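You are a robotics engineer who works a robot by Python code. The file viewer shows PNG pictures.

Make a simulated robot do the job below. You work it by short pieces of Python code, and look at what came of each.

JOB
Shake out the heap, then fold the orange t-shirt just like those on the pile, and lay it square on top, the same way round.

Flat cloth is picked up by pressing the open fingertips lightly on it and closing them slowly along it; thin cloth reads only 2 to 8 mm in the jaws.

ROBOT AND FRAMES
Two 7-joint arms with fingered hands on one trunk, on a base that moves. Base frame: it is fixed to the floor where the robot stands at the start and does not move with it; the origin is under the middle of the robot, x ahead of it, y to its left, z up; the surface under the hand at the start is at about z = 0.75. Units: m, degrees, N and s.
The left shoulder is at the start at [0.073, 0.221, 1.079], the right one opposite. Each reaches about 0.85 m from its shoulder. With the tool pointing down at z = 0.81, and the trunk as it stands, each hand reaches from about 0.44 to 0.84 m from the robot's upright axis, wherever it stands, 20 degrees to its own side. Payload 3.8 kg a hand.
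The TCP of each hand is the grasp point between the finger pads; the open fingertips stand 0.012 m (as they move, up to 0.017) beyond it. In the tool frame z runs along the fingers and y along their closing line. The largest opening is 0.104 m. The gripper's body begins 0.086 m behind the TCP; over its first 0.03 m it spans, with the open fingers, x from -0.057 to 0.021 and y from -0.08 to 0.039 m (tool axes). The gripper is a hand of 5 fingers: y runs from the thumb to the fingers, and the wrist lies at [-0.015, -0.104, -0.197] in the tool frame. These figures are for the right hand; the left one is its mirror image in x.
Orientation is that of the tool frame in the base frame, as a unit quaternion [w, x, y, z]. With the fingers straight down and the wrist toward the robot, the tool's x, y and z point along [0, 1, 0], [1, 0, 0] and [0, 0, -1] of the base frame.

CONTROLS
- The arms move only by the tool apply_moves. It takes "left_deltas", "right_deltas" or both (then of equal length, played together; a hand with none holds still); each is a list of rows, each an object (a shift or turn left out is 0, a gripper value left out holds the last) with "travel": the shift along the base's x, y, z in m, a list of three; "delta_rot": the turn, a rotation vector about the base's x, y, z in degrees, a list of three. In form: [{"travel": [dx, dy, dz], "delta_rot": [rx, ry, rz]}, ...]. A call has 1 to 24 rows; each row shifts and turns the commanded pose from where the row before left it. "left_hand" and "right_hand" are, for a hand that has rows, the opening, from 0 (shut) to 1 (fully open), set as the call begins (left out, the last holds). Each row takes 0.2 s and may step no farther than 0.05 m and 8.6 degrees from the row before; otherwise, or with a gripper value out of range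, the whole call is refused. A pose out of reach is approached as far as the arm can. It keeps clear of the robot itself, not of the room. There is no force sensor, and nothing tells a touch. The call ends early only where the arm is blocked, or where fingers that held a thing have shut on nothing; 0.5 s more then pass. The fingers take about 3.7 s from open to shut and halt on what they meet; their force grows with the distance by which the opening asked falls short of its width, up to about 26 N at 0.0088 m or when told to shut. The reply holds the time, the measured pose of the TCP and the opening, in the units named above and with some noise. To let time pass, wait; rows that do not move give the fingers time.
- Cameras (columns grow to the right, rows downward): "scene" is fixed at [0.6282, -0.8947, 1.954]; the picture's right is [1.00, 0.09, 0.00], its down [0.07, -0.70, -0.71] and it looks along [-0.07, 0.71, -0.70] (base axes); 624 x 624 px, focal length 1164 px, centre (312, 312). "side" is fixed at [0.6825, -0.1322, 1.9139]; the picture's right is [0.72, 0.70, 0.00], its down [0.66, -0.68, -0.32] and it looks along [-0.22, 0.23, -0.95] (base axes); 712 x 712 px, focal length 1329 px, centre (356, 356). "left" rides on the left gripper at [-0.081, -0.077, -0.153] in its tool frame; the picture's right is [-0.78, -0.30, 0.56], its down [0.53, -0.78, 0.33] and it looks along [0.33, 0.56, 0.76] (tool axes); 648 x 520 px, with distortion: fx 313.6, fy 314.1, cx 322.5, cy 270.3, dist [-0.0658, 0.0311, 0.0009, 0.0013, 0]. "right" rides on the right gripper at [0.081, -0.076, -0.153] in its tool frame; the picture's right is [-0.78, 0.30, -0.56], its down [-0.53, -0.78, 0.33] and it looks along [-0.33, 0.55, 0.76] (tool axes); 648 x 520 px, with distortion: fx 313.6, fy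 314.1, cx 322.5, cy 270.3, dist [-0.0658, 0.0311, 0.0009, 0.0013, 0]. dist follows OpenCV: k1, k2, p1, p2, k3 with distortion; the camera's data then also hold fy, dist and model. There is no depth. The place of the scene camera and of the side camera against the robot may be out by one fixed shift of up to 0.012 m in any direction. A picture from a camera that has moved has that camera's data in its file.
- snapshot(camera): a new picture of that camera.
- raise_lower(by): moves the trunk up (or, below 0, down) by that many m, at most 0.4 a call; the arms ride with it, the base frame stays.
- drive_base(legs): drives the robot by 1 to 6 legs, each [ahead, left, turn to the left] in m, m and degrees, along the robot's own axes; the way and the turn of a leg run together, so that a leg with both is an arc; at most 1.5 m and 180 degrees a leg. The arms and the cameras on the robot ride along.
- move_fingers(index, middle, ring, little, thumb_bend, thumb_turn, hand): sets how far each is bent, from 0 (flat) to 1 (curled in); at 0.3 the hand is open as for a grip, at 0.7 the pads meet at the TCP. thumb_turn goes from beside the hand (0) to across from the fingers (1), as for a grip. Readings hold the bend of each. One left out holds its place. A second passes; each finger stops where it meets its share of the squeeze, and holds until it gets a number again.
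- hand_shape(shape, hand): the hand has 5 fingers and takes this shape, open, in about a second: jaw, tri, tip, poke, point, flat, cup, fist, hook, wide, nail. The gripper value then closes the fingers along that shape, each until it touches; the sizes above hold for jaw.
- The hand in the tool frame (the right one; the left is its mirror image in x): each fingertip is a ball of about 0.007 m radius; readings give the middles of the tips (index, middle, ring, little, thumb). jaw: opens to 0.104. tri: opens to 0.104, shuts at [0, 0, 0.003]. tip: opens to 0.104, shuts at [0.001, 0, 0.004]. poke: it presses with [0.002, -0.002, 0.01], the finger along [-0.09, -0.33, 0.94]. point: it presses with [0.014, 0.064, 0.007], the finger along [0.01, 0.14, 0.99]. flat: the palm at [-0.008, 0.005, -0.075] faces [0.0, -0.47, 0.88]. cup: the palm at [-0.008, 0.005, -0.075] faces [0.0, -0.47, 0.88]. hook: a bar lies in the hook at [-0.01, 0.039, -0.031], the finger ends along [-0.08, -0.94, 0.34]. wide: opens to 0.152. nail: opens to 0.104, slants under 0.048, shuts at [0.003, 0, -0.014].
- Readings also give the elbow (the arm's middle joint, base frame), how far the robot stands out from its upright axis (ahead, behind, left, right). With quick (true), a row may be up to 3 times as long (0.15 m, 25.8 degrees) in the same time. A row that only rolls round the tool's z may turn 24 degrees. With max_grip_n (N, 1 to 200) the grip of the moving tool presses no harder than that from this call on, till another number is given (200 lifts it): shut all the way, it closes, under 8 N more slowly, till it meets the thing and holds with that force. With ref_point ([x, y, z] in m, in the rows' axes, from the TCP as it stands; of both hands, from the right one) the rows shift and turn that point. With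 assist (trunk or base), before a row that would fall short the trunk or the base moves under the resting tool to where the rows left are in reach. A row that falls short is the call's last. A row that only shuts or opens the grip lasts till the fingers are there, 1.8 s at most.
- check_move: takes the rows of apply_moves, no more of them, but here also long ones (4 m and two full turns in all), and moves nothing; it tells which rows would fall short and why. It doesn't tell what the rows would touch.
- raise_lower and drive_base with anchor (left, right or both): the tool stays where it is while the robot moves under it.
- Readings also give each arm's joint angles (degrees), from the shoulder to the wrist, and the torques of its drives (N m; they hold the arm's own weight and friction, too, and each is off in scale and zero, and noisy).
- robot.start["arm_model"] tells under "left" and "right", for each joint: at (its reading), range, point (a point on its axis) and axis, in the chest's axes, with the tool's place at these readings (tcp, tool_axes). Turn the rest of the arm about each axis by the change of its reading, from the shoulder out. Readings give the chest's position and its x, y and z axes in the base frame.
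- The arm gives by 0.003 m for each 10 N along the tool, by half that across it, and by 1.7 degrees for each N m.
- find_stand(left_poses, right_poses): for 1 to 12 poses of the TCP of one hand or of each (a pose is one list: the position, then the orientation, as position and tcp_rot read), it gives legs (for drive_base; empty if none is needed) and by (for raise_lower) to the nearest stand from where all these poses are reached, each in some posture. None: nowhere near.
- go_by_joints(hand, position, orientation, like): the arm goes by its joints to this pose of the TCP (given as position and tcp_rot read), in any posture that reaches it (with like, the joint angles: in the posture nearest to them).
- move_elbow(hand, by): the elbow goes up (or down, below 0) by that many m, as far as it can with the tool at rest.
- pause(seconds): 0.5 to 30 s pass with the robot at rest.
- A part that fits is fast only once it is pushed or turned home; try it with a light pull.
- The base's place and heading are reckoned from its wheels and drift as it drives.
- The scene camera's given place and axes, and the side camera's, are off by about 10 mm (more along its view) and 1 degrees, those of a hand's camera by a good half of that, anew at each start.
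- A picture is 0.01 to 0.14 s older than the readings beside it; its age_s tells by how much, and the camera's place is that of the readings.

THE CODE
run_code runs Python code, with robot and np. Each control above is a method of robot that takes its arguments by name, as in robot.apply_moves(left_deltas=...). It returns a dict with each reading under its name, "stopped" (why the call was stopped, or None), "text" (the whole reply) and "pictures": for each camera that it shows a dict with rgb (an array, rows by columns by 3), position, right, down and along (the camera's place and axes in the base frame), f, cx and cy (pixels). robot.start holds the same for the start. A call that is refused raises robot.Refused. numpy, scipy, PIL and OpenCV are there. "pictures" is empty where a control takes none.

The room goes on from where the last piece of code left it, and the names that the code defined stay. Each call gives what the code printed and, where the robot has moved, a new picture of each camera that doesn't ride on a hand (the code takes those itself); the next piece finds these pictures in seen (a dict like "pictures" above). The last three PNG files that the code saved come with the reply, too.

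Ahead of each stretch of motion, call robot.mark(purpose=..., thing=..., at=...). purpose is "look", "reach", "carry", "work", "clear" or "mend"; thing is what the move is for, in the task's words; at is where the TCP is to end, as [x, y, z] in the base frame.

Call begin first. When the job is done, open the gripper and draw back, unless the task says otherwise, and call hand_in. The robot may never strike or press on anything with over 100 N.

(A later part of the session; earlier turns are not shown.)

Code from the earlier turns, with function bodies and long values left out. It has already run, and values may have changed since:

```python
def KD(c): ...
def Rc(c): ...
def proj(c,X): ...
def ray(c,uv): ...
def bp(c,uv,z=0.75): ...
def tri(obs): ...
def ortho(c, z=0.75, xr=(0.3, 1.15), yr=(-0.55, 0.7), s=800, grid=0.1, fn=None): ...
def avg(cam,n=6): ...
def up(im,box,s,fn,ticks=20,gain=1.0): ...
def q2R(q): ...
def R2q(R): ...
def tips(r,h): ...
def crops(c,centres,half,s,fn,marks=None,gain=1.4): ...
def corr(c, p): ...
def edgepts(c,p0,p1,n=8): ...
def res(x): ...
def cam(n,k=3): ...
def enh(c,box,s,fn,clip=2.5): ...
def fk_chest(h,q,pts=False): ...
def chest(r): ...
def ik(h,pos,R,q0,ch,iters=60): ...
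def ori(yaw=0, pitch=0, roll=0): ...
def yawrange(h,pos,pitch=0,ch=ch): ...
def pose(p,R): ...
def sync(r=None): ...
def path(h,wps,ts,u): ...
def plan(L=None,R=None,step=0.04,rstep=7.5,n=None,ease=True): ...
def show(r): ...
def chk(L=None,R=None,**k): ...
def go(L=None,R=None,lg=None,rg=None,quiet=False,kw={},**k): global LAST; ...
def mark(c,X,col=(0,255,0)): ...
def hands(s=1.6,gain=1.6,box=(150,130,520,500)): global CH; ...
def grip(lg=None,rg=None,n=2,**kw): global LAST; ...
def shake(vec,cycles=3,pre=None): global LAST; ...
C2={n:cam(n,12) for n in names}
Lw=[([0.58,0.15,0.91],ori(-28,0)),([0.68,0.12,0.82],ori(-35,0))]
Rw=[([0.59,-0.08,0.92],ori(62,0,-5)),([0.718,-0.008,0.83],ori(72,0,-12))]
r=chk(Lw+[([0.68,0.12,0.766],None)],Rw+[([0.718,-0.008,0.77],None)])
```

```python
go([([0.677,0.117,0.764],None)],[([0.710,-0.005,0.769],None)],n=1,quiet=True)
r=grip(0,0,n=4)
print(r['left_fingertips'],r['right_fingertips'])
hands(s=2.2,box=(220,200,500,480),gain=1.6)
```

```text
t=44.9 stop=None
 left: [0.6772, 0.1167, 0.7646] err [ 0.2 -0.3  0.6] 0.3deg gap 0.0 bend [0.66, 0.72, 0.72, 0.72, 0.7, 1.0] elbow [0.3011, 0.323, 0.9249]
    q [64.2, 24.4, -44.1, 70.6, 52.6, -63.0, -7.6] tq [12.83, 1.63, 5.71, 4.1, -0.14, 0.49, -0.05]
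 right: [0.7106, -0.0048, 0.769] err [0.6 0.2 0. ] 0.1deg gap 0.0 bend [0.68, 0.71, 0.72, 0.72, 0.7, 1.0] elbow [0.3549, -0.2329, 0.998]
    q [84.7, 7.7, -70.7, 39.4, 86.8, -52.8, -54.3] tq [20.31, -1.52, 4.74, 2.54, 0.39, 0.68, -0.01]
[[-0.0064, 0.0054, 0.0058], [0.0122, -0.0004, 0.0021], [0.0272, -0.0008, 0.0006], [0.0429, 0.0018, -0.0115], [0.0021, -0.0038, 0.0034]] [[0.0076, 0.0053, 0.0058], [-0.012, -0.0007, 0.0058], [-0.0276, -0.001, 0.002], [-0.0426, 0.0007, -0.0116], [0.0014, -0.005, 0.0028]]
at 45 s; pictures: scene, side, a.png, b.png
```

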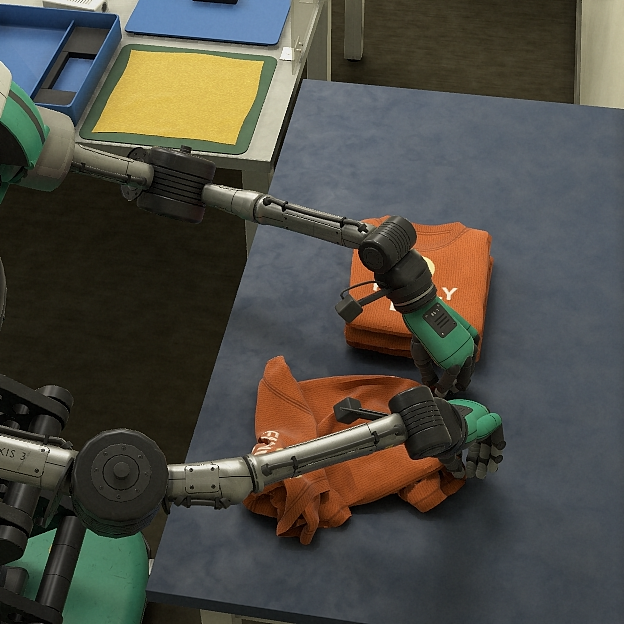

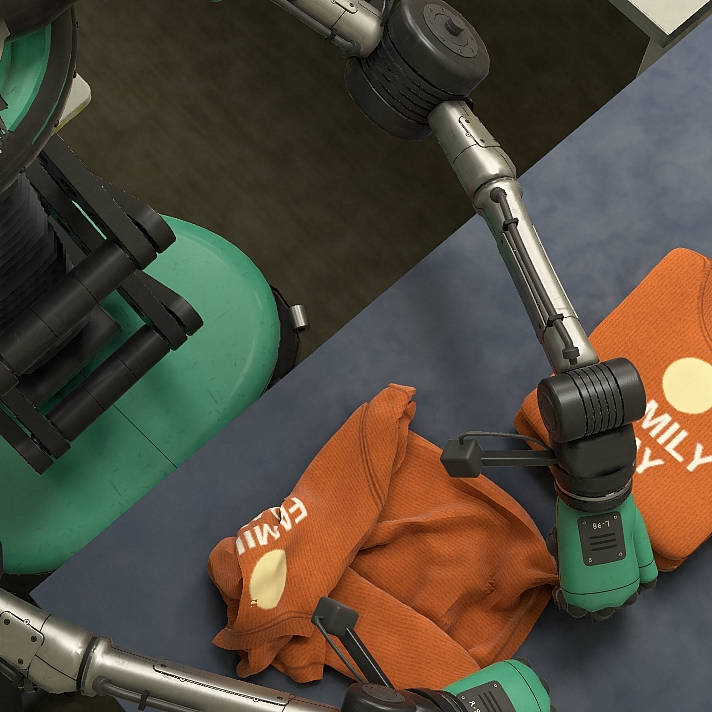

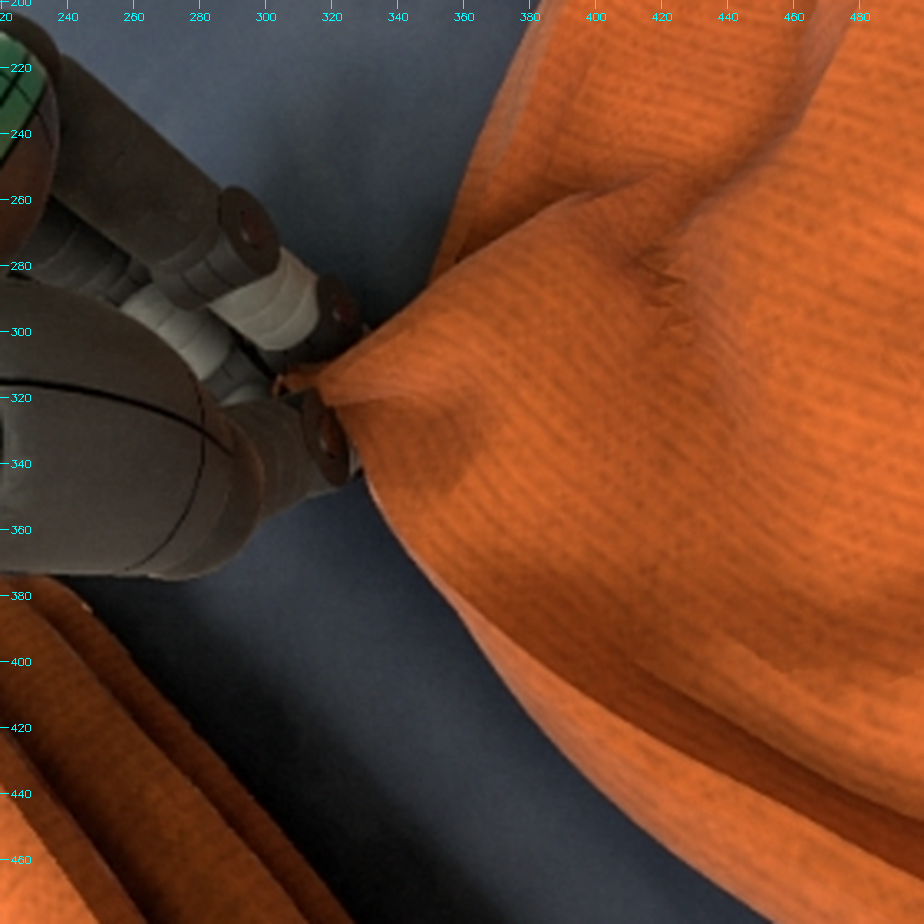

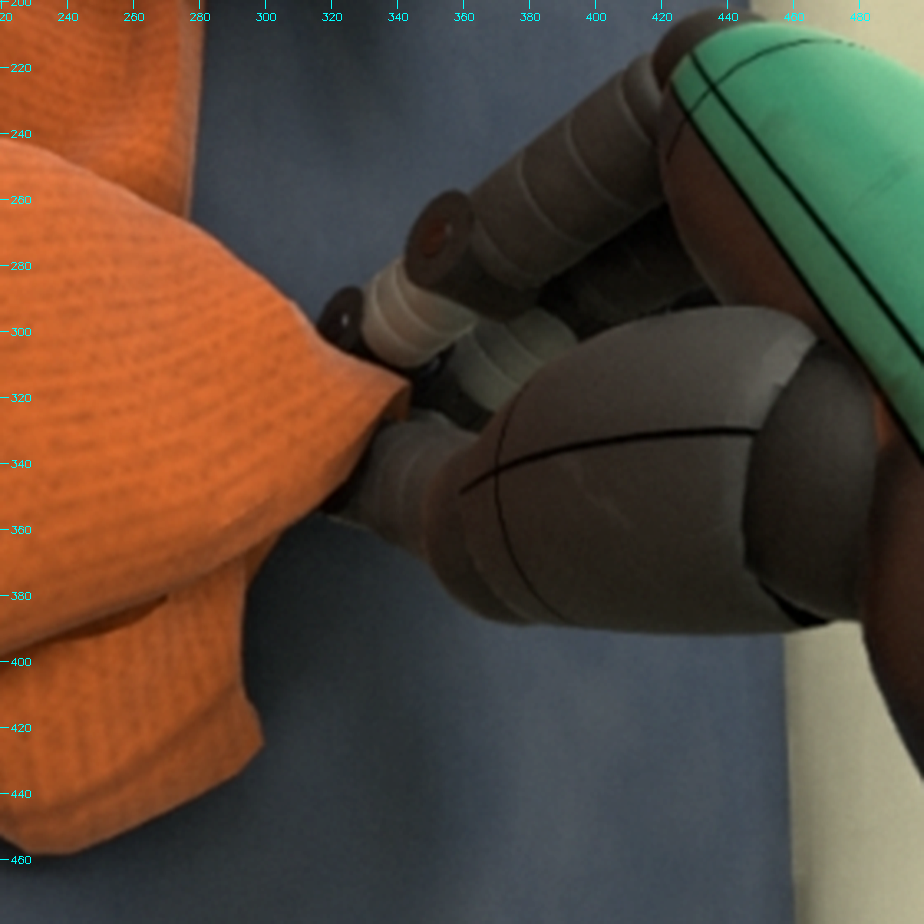

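```python
robot.mark(purpose='work',thing='orange t-shirt (lift by the hem and spread it)',at=[0.52,0.13,1.28])
go([([0.675,0.117,0.82],None),([0.61,0.115,1.0],ori(-25,18))],[([0.703,-0.02,0.825],None),([0.615,-0.125,1.0],ori(35,18))],step=0.03)
hands(s=1.1,box=(0,0,648,520),gain=1.3)
```

```text
t=47.6 stop=None
 left: [0.6101, 0.1151, 0.9996] err [ 0.1  0.1 -0.4] 0.2deg gap 0.0 bend [0.66, 0.72, 0.72, 0.72, 0.7, 1.0] elbow [0.2849, 0.3849, 0.959]
    q [67.4, 37.3, -32.9, 109.9, 48.4, -77.3, 21.0] tq [12.31, 1.34, 7.09, 2.8, -0.46, 0.81, -0.01]
 right: [0.6152, -0.1247, 0.9997] err [ 0.2  0.3 -0.3] 0.3deg gap 0.0 bend [0.68, 0.71, 0.72, 0.72, 0.7, 1.0] elbow [0.2632, -0.444, 1.0559]
    q [91.9, 54.5, -64.2, 104.7, 74.7, -54.5, 15.5] tq [15.66, -0.22, 8.51, -0.33, -0.08, 1.02, -0.1]
at 48 s; pictures: scene, side, a.png, b.png
```

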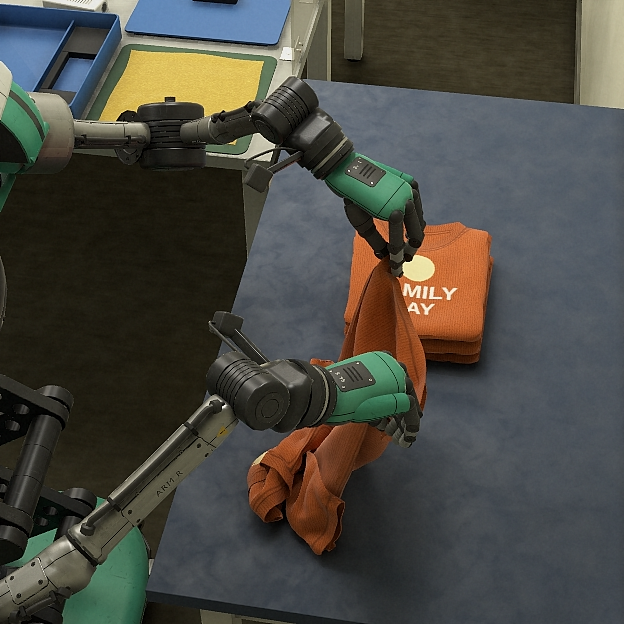

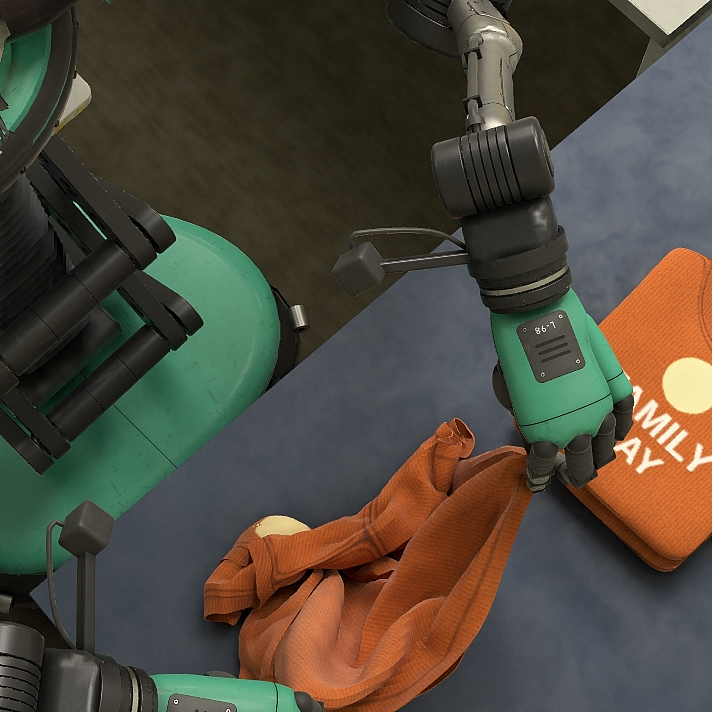

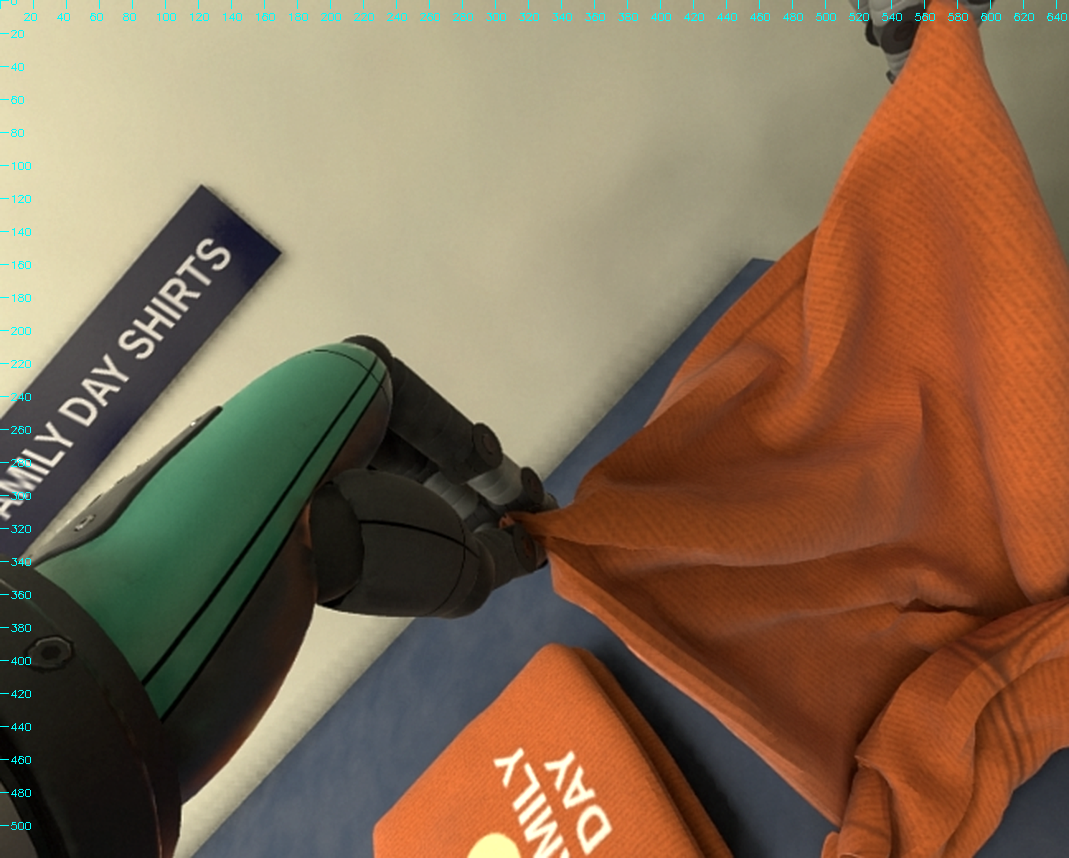

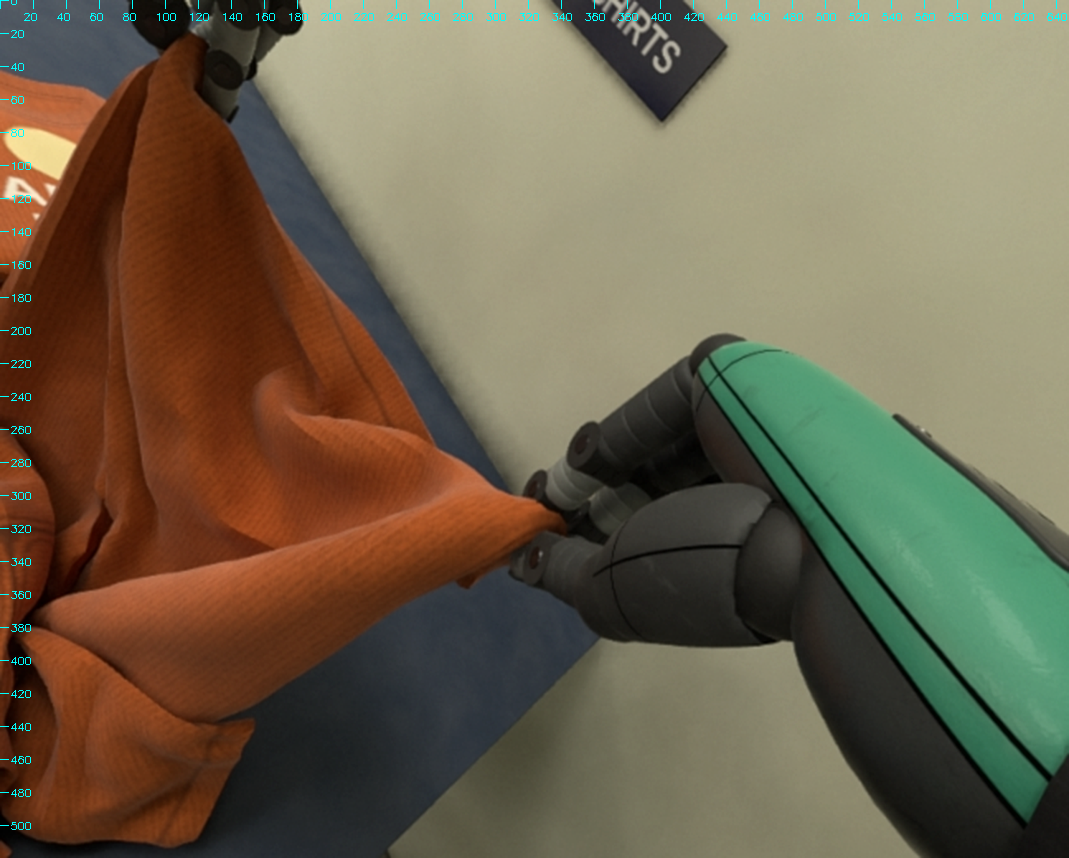

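```python
Lw=[([0.52,0.125,1.29],ori(-18,48))];Rw=[([0.52,-0.14,1.29],ori(18,48))]
r=chk(Lw,Rw,step=0.035)
if 'every row is in reach' in r['text']:
    go(Lw,Rw,step=0.035)
    hands(s=1.1,box=(0,0,648,520),gain=1.2)
```

```text
9 rows: every row is in reach
left fingertips at the last pose, as now bent (base frame): [[0.525, 0.116, 1.291], [0.525, 0.136, 1.288], [0.529, 0.15, 1.289], [0.526, 0.168, 1.3], [0.52, 0.127, 1.285]]
right fingertips at the last pose, as now bent (base frame): [[0.525, -0.131, 1.291], [0.526, -0.15, 1.287], [0.529, -0.166, 1.289], [0.525, -0.183, 1.299], [0.519, -0.139, 1.285]]
t=51.0 stop=None
 left: [0.5201, 0.1243, 1.2898] err [ 0.1 -0.7 -0.2] 0.3deg gap 0.0 bend [0.66, 0.72, 0.72, 0.72, 0.7, 1.0] elbow [0.319, 0.3799, 1.0641]
    q [93.1, 35.3, -22.6, 120.3, 45.2, -88.4, 34.0] tq [9.9, 1.05, 5.21, -0.32, -0.76, 0.99, 0.04]
 right: [0.5205, -0.1402, 1.2899] err [ 0.5 -0.2 -0.1] 0.3deg gap 0.0 bend [0.67, 0.71, 0.72, 0.72, 0.7, 1.0] elbow [0.2371, -0.459, 1.1311]
    q [114.4, 58.8, -50.0, 120.2, 60.9, -68.5, 46.5] tq [11.03, -1.38, 6.23, -3.17, -0.79, 1.05, -0.07]
at 55 s; pictures: scene, side, a.png, b.png
```

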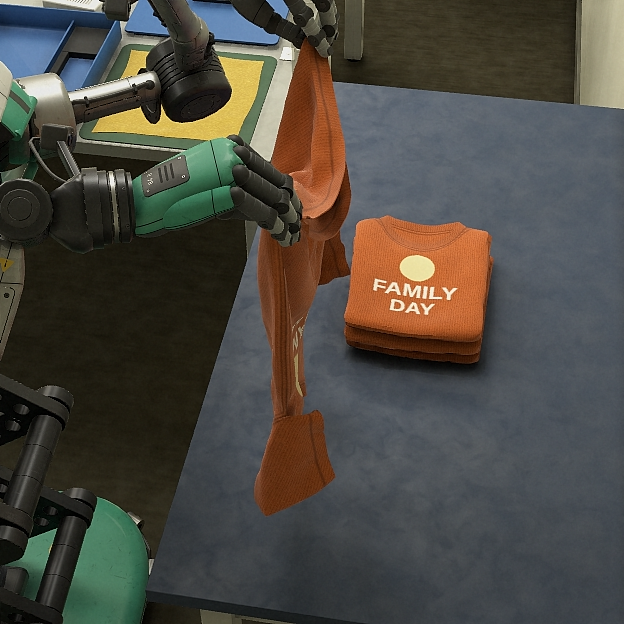

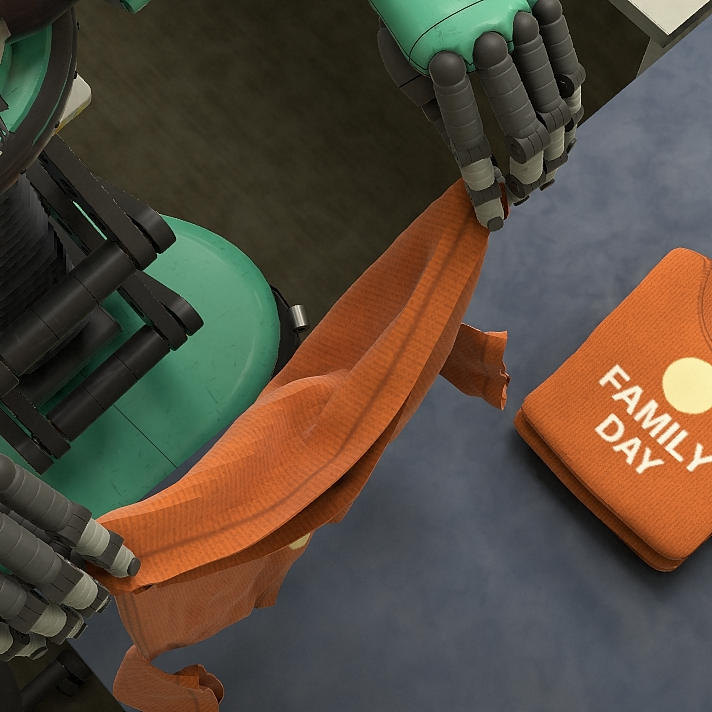

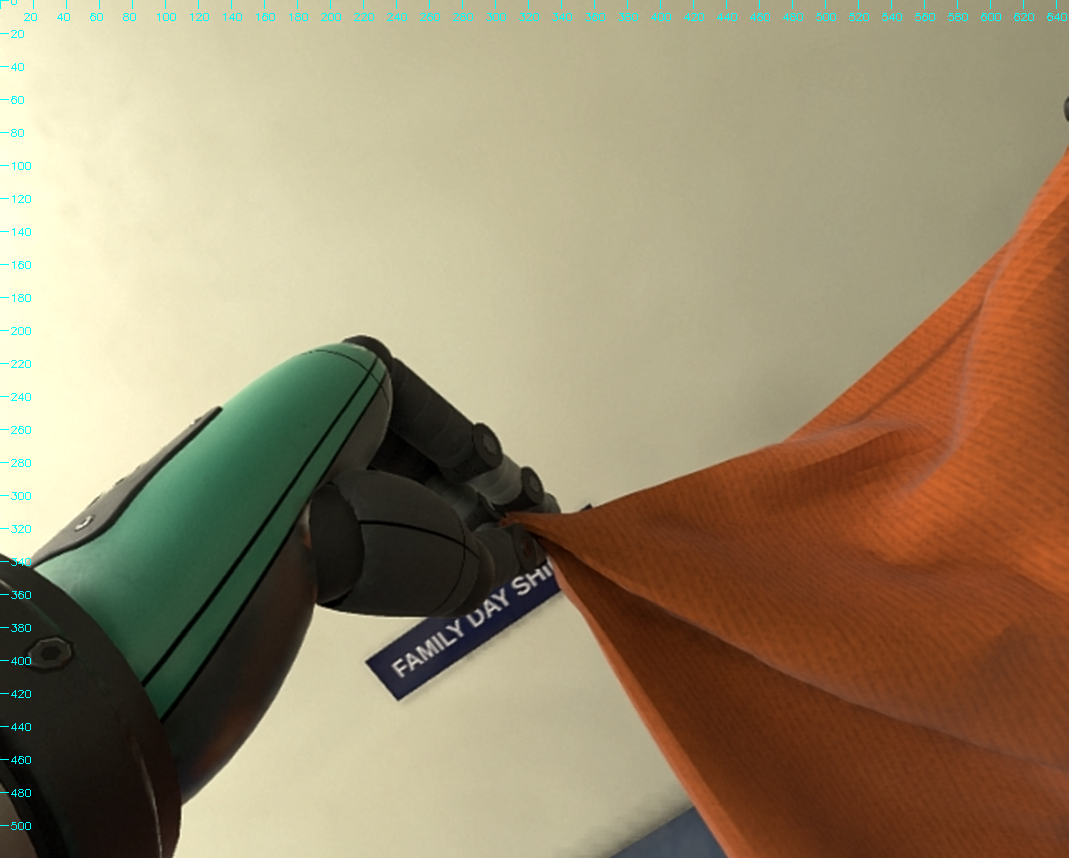

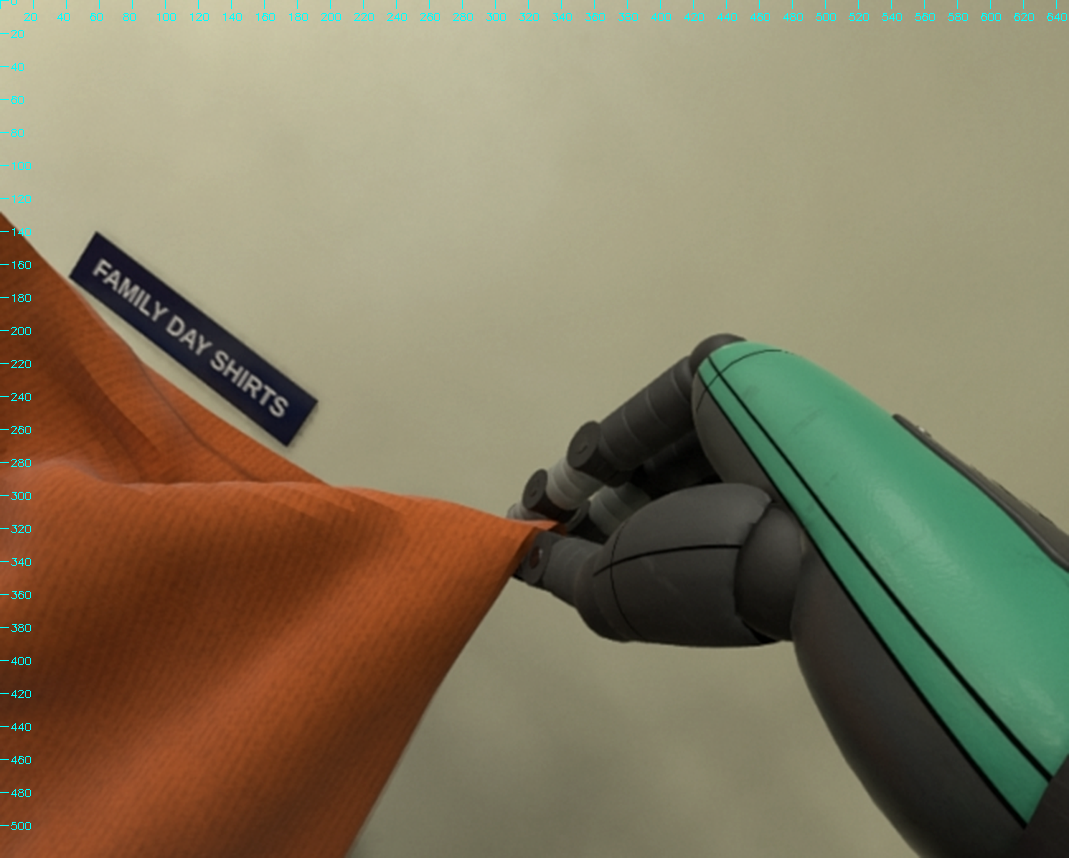

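```python
robot.mark(purpose='work',thing='orange t-shirt (shake out)',at=[0.52,0.135,1.29])
shake([0.085,0,0.04],2,pre=([0.0,0.011,0],[0.0,-0.011,0]))
LAST=robot.pause(seconds=1.0)
hands(s=1.1,box=(0,0,648,520),gain=1.2)
```

```text
t=57.9 stop=None
 left: [0.5203, 0.1359, 1.2901] err [ 0.3 -0.1  0.1] 0.2deg gap 0.0 bend [0.66, 0.72, 0.72, 0.72, 0.7, 1.0] elbow [0.315, 0.3869, 1.061]
    q [92.1, 36.6, -21.0, 120.3, 46.6, -87.9, 33.0] tq [10.51, 0.25, 4.91, -0.62, -0.65, 0.85, 0.0]
 right: [0.5203, -0.1506, 1.29] err [0.3 0.4 0. ] 0.2deg gap 0.0 bend [0.67, 0.71, 0.72, 0.72, 0.7, 1.0] elbow [0.2301, -0.4639, 1.1289]
    q [113.7, 60.4, -49.2, 120.0, 62.5, -67.8, 45.1] tq [11.51, -2.59, 5.99, -3.59, -0.67, 0.88, -0.09]
at 63 s; pictures: scene, side, a.png, b.png
```

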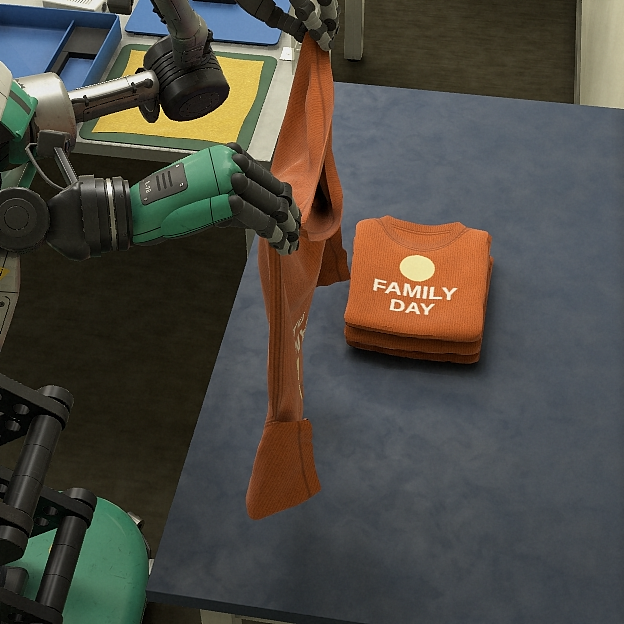

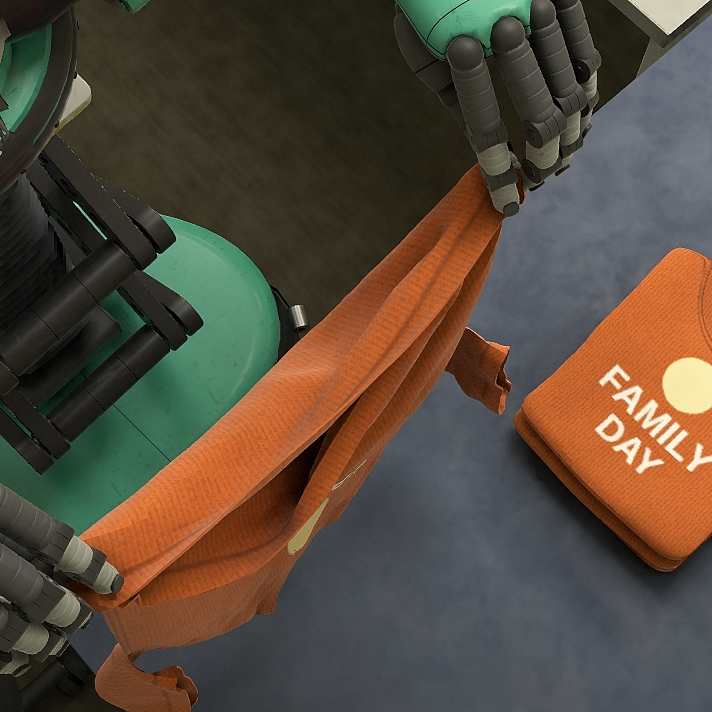

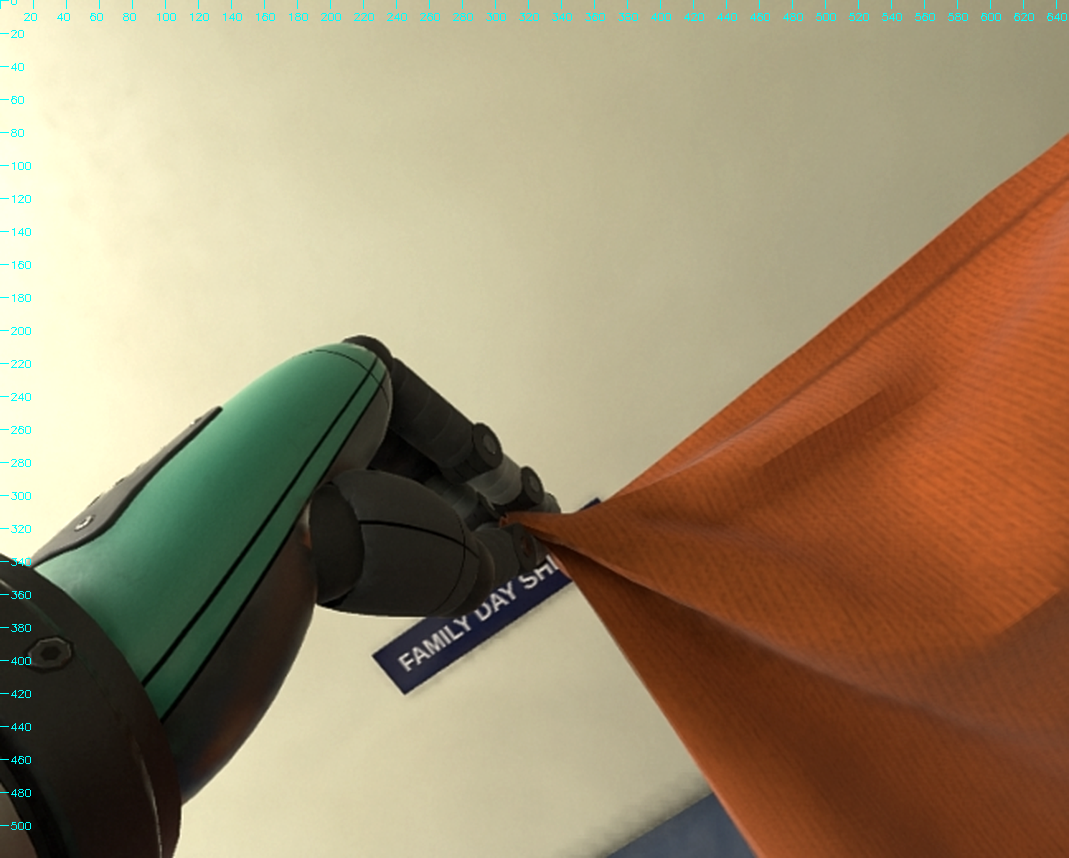

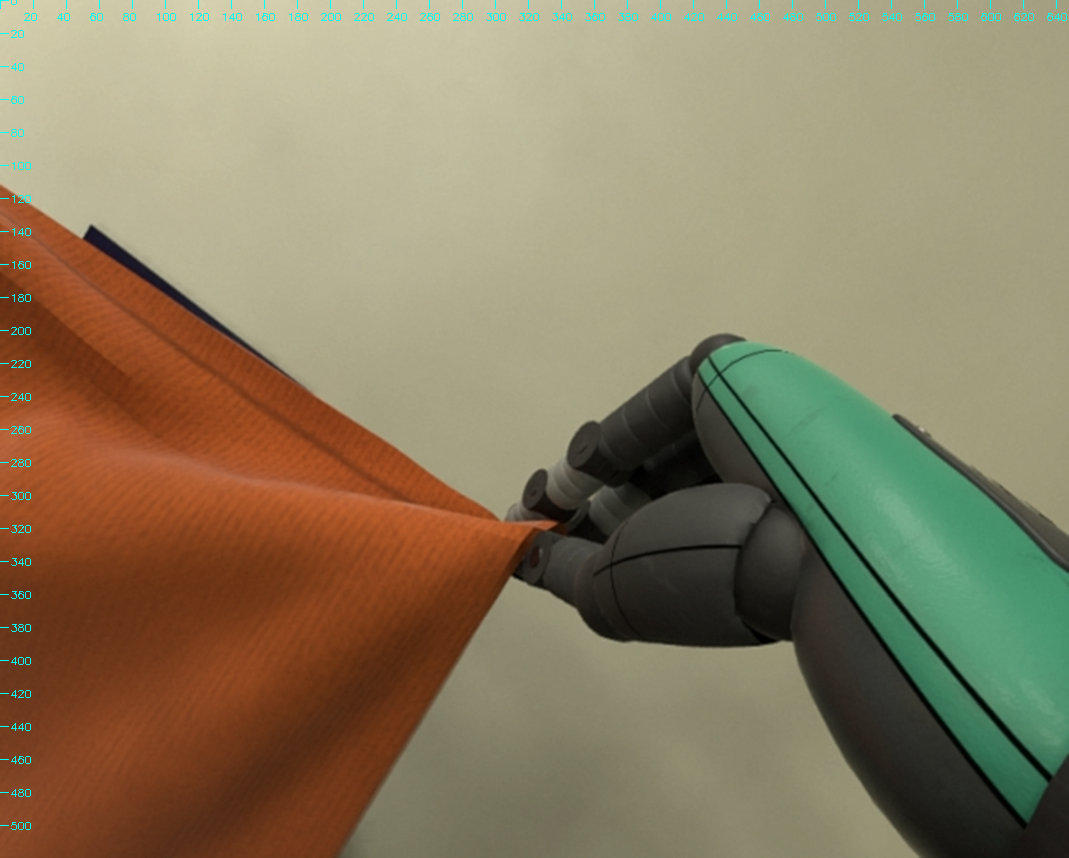

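```python
C3={n:cam(n,4) for n in ('scene','side')}
up(C3['scene']['rgb'],(225,200,375,530),3,'a.png',gain=1.3)
up(C3['side']['rgb'],(80,560,300,712),4,'b.png',gain=1.3)
up(C3['side']['rgb'],(420,290,540,430),5,'c.png',gain=1.3)
print('Lsleeve tip low',tri([(C3['scene'],(349,280)),(C3['side'],(502,414))]))
print('Rsleeve cuff top',tri([(C3['scene'],(310,420)),(C3['side'],(180,668))]))
print('R armpit',tri([(C3['scene'],(272,421)),(C3['side'],(125,647))]))
for pit in (15,25,35,45):
    print(pit,[round(ik(h,[0.80,s*0.143,0.775],ori(-s*18,pit),LAST[h+'_joint angles'],chest(LAST),300)[1],4) for h,s in (('left',1),('right',-1))])
for x0,pit in ((0.40,25),(0.36,15),(0.33,10)):
    chk([([x0,0.143,1.2],ori(-35,pit)),([0.55,0.143,1.08],ori(-25,25)),([0.80,0.143,0.775],ori(-18,35))],[([x0,-0.143,1.2],ori(35,pit)),([0.55,-0.143,1.08],ori(25,25)),([0.80,-0.143,0.775],ori(18,35))])
```

```text
Lsleeve tip low (array([0.55638443, 0.14504399, 0.93888596]), [0.0009, 0.0009])
Rsleeve cuff top (array([ 0.53579086, -0.15113228,  1.02450808]), [0.0027, 0.0027])
R armpit (array([ 0.50091858, -0.16614587,  1.0362433 ]), [0.0008, 0.0008])
15 [np.float64(0.0002), np.float64(0.0001)]
25 [np.float64(0.0001), np.float64(0.0003)]
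35 [np.float64(0.0), np.float64(0.0001)]
45 [np.float64(0.0), np.float64(0.0)]
21 rows: every row is in reach
left fingertips at the last pose, as now bent (base frame): [[0.805, 0.133, 0.775], [0.804, 0.154, 0.773], [0.808, 0.168, 0.774], [0.808, 0.185, 0.786], [0.8, 0.145, 0.771]]
right fingertips at the last pose, as now bent (base frame): [[0.806, -0.133, 0.775], [0.806, -0.153, 0.772], [0.808, -0.169, 0.774], [0.807, -0.185, 0.786], [0.799, -0.142, 0.771]]
24 rows: every row is in reach
left fingertips at the last pose, as now bent (base frame): [[0.805, 0.133, 0.774], [0.804, 0.154, 0.773], [0.808, 0.169, 0.774], [0.809, 0.185, 0.786], [0.8, 0.145, 0.771]]
right fingertips at the last pose, as now bent (base frame): [[0.806, -0.133, 0.775], [0.806, -0.153, 0.772], [0.808, -0.169, 0.774], [0.807, -0.185, 0.785], [0.799, -0.142, 0.771]]
26 rows: every row is in reach
left fingertips at the last pose, as now bent (base frame): [[0.805, 0.133, 0.774], [0.804, 0.154, 0.773], [0.808, 0.168, 0.774], [0.808, 0.185, 0.786], [0.8, 0.145, 0.771]]
right fingertips at the last pose, as now bent (base frame): [[0.806, -0.133, 0.775], [0.806, -0.153, 0.772], [0.808, -0.169, 0.774], [0.807, -0.185, 0.786], [0.799, -0.142, 0.771]]
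at 65 s; pictures: scene, side, a.png, b.png, c.png
```

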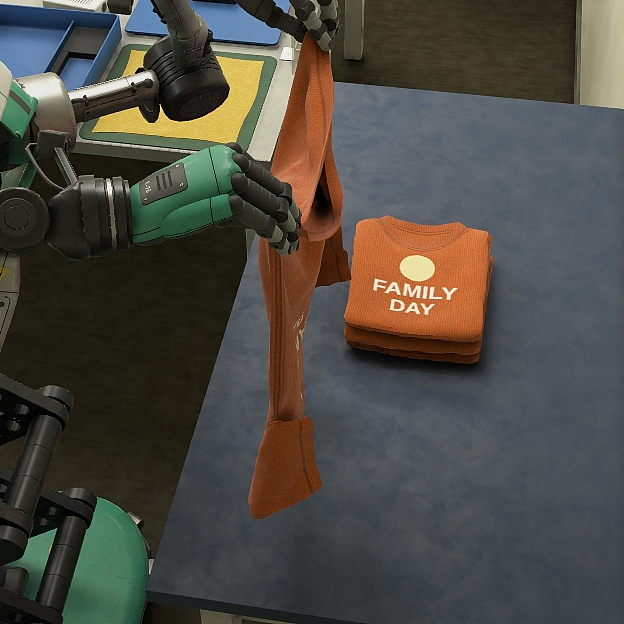

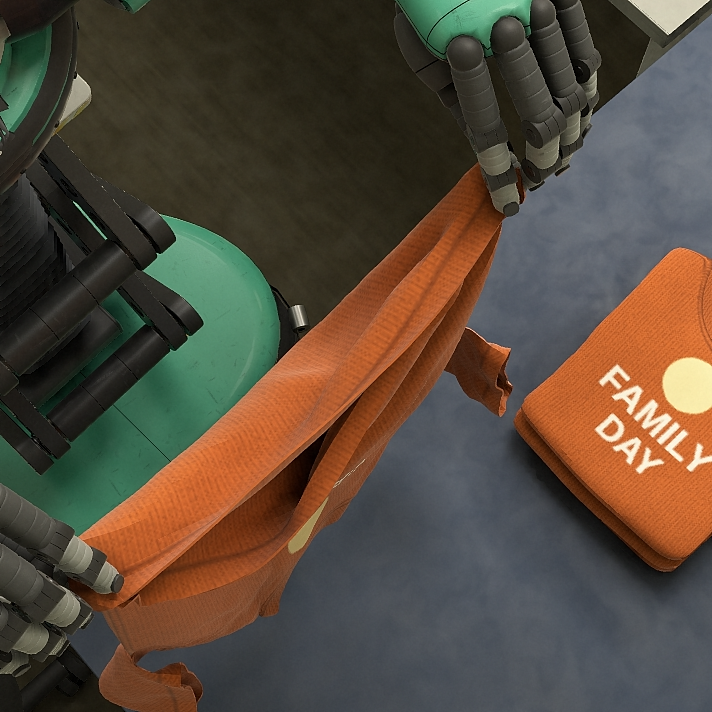

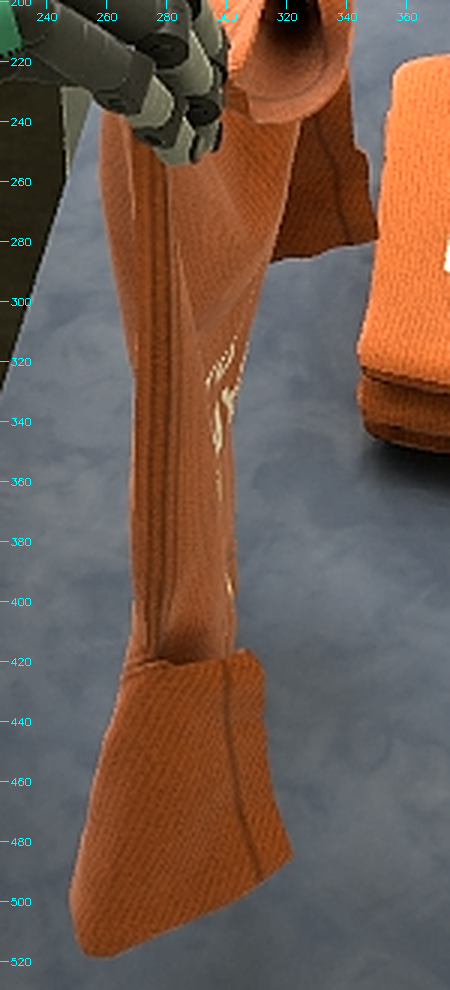

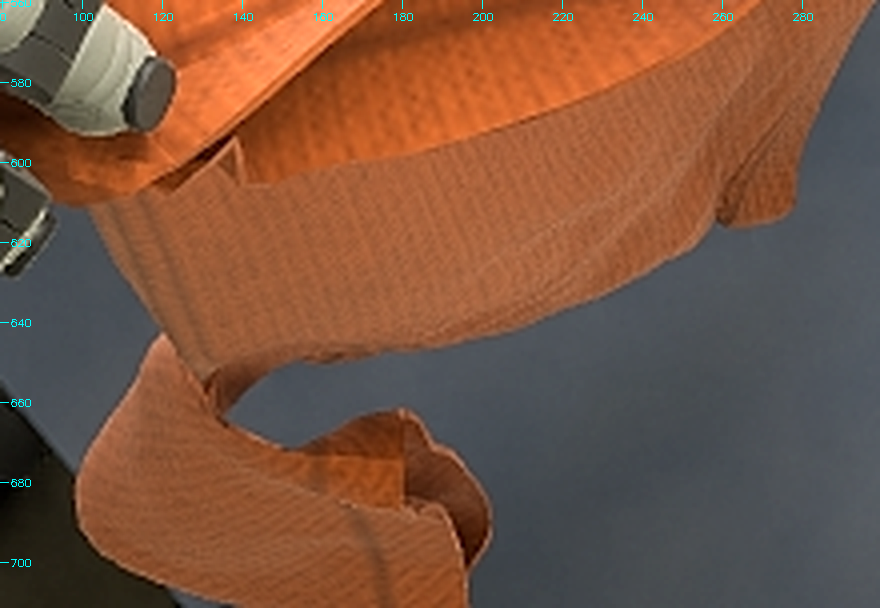

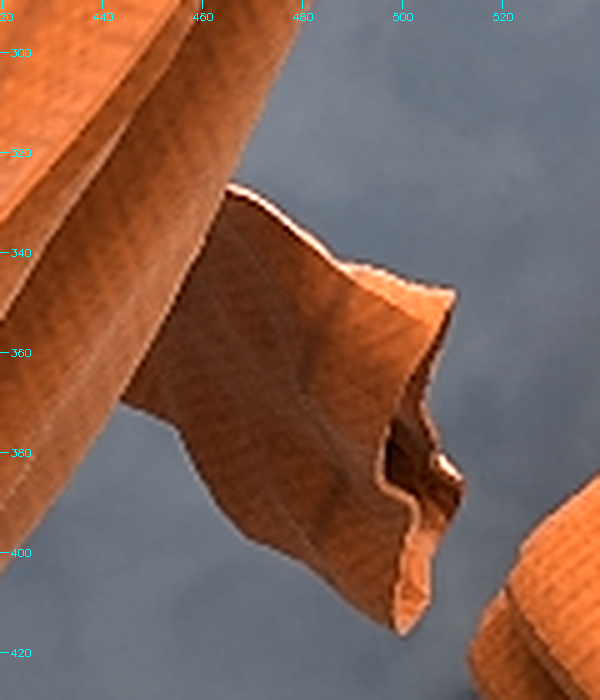

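```python
def pair(lst,hw=0.141):
    L=[([x,yc+hw,z],ori(-yw,p)) for x,yc,z,yw,p in lst];R=[([x,yc-hw,z],ori(yw,p)) for x,yc,z,yw,p in lst];return L,R
Lw,Rw=pair([(0.40,0.035,1.27,30,25),(0.34,0.055,1.20,35,12),(0.38,0.055,1.165,35,15),(0.48,-0.02,1.09,30,20),(0.575,-0.095,1.01,25,20)])
r=chk(Lw,Rw,step=0.022)
if 'every row is in reach' in r['text']:
    robot.mark(purpose='work',thing='orange t-shirt (lay it flat, print down)',at=[0.80,0.14,0.775])
    go(Lw[:3],Rw[:3],step=0.022,rstep=5)
```

```text
26 rows: every row is in reach
left fingertips at the last pose, as now bent (base frame): [[0.578, 0.035, 1.007], [0.58, 0.057, 1.008], [0.586, 0.07, 1.009], [0.591, 0.086, 1.022], [0.574, 0.048, 1.006]]
right fingertips at the last pose, as now bent (base frame): [[0.579, -0.226, 1.008], [0.581, -0.246, 1.006], [0.586, -0.261, 1.009], [0.59, -0.276, 1.022], [0.573, -0.235, 1.006]]
t=68.5 stop=None
 left: [0.38, 0.1953, 1.1645] err [ 0.  -0.7 -0.5] 0.2deg gap 0.0 bend [0.66, 0.72, 0.72, 0.72, 0.7, 1.0] elbow [0.1749, 0.496, 1.0839]
    q [89.3, 72.2, -19.2, 128.8, 103.8, -89.1, 25.0] tq [5.15, 2.14, 5.37, -2.13, -0.55, 0.89, 0.07]
 right: [0.3798, -0.0862, 1.1652] err [-0.2 -0.2  0.2] 0.2deg gap 0.0 bend [0.66, 0.72, 0.72, 0.72, 0.7, 1.0] elbow [0.2461, -0.4521, 1.1349]
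    q [114.0, 56.1, -46.2, 130.2, 94.7, -87.3, 44.1] tq [10.72, -1.15, 5.22, -4.46, -0.72, 0.81, -0.08]
at 69 s; pictures: scene, side
```

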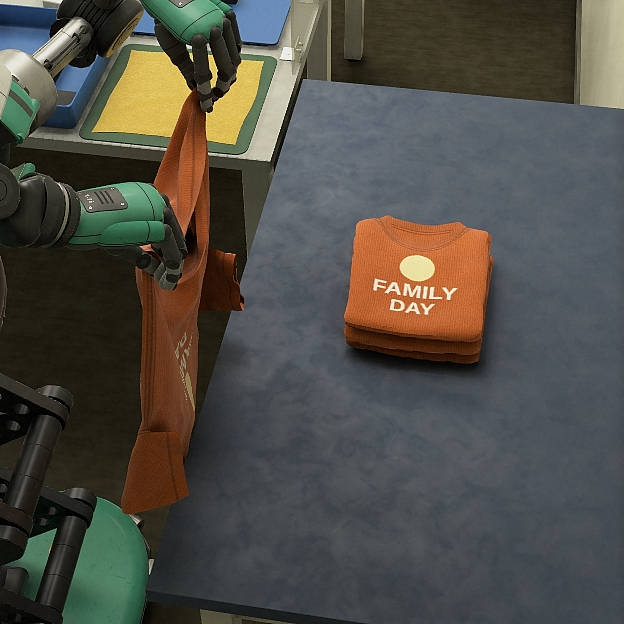

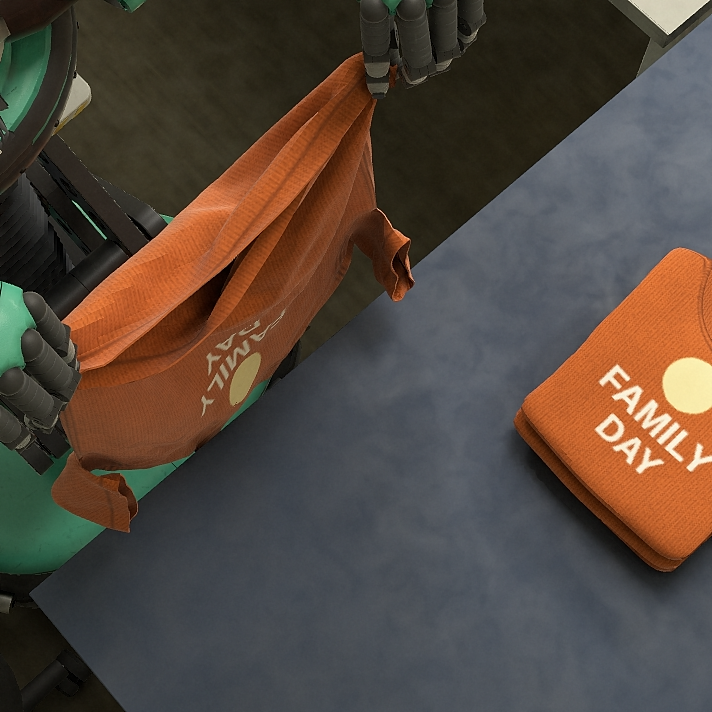

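```python
Lw,Rw=pair([(0.42,0.035,1.135,33,17),(0.48,-0.03,1.085,30,20)])
go(Lw,Rw,step=0.022,rstep=5)
up(cam('side',2)['rgb'],(0,250,500,712),2,'a.png',gain=1.2)
```

```text
t=73.9 stop=None
 left: [0.4799, 0.1106, 1.0842] err [-0.1 -0.4 -0.8] 0.3deg gap 0.0 bend [0.66, 0.72, 0.72, 0.72, 0.7, 1.0] elbow [0.245, 0.456, 1.044]
    q [83.4, 56.9, -37.1, 130.9, 70.9, -78.8, 36.0] tq [8.42, 1.46, 7.06, -0.38, -0.73, 0.83, 0.08]
 right: [0.4803, -0.1705, 1.0846] err [ 0.3  0.5 -0.4] 0.2deg gap 0.0 bend [0.66, 0.72, 0.72, 0.72, 0.7, 1.0] elbow [0.1661, -0.5, 1.0863]
    q [94.9, 76.4, -50.3, 130.2, 84.9, -63.9, 28.0] tq [10.3, -0.13, 6.63, -2.51, -0.47, 0.91, -0.02]
at 75 s; pictures: scene, side, a.png
```

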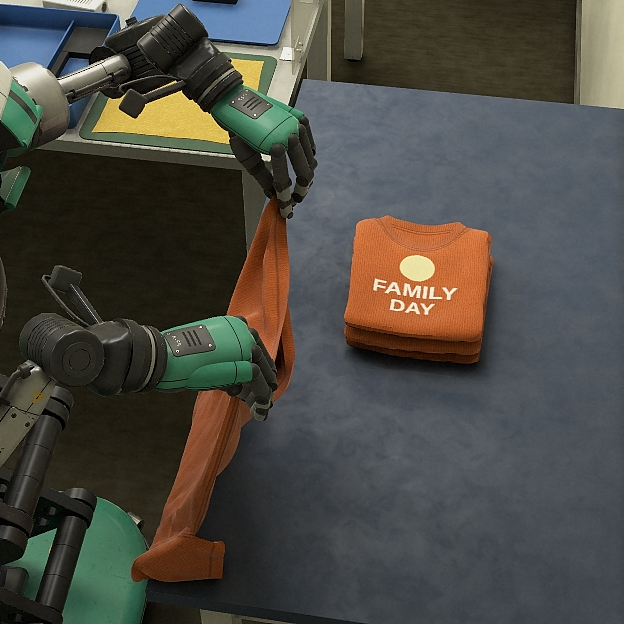

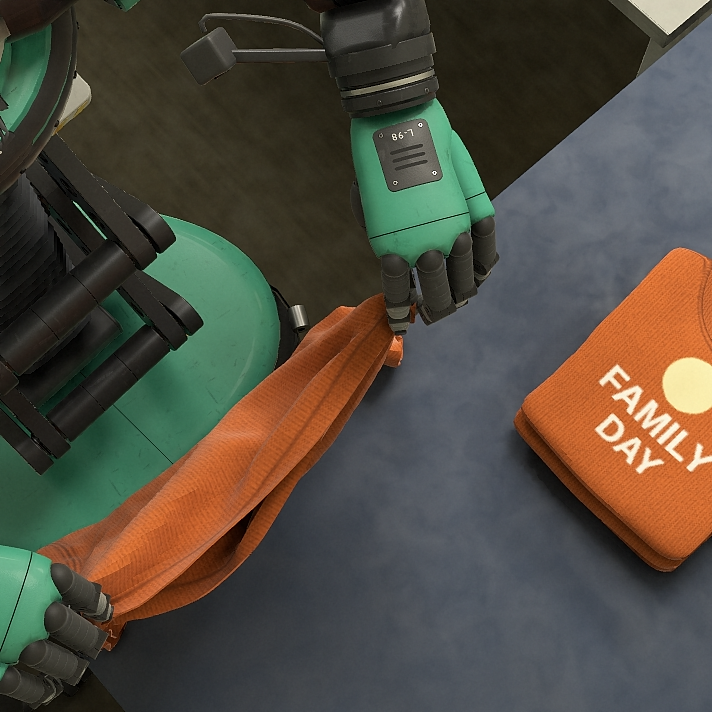

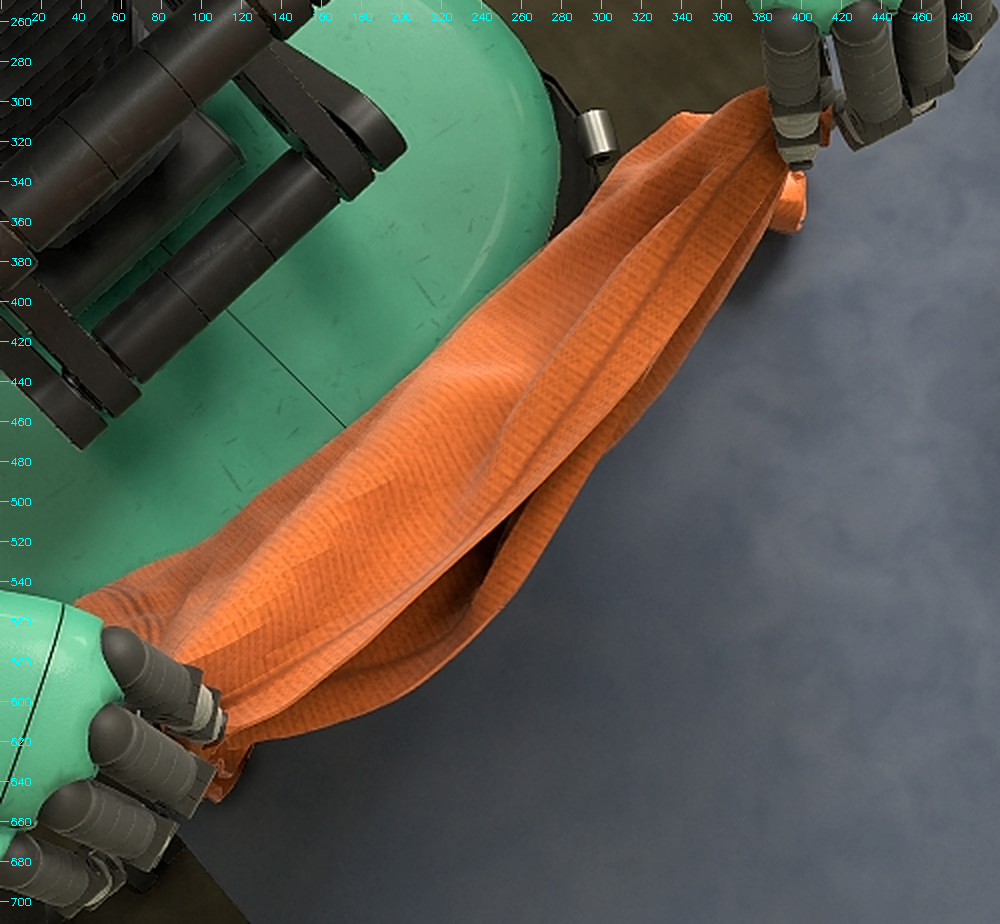

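```python
Lw,Rw=pair([(0.515,-0.085,1.06,28,20),(0.575,-0.125,1.0,25,20)])
r=chk(Lw,Rw,step=0.022)
if 'every row is in reach' in r['text']:
    go(Lw,Rw,step=0.022,rstep=5)
    hands(s=1.1,box=(0,0,648,520),gain=1.3)
```

```text
8 rows: every row is in reach
left fingertips at the last pose, as now bent (base frame): [[0.579, 0.005, 0.997], [0.58, 0.026, 0.998], [0.586, 0.04, 0.999], [0.591, 0.055, 1.012], [0.574, 0.018, 0.996]]
right fingertips at the last pose, as now bent (base frame): [[0.58, -0.256, 0.998], [0.58, -0.277, 0.996], [0.586, -0.292, 0.999], [0.59, -0.306, 1.012], [0.574, -0.265, 0.996]]
t=76.9 stop=None
 left: [0.5751, 0.0153, 0.9998] err [ 0.1 -0.7 -0.2] 0.3deg gap 0.0 bend [0.66, 0.72, 0.72, 0.72, 0.7, 1.0] elbow [0.3141, 0.373, 1.0088]
    q [82.6, 36.1, -56.2, 115.0, 43.3, -74.1, 43.8] tq [11.71, 0.87, 8.59, 1.66, -0.74, 0.72, 0.04]
 right: [0.5751, -0.266, 0.9992] err [ 0.1  0.  -0.8] 0.2deg gap 0.0 bend [0.66, 0.72, 0.72, 0.72, 0.7, 1.0] elbow [0.151, -0.5037, 1.068]
    q [82.2, 79.5, -56.0, 114.4, 82.2, -47.8, 11.8] tq [11.73, 2.09, 8.54, -0.36, -0.25, 1.05, -0.05]
at 79 s; pictures: scene, side, a.png, b.png
```

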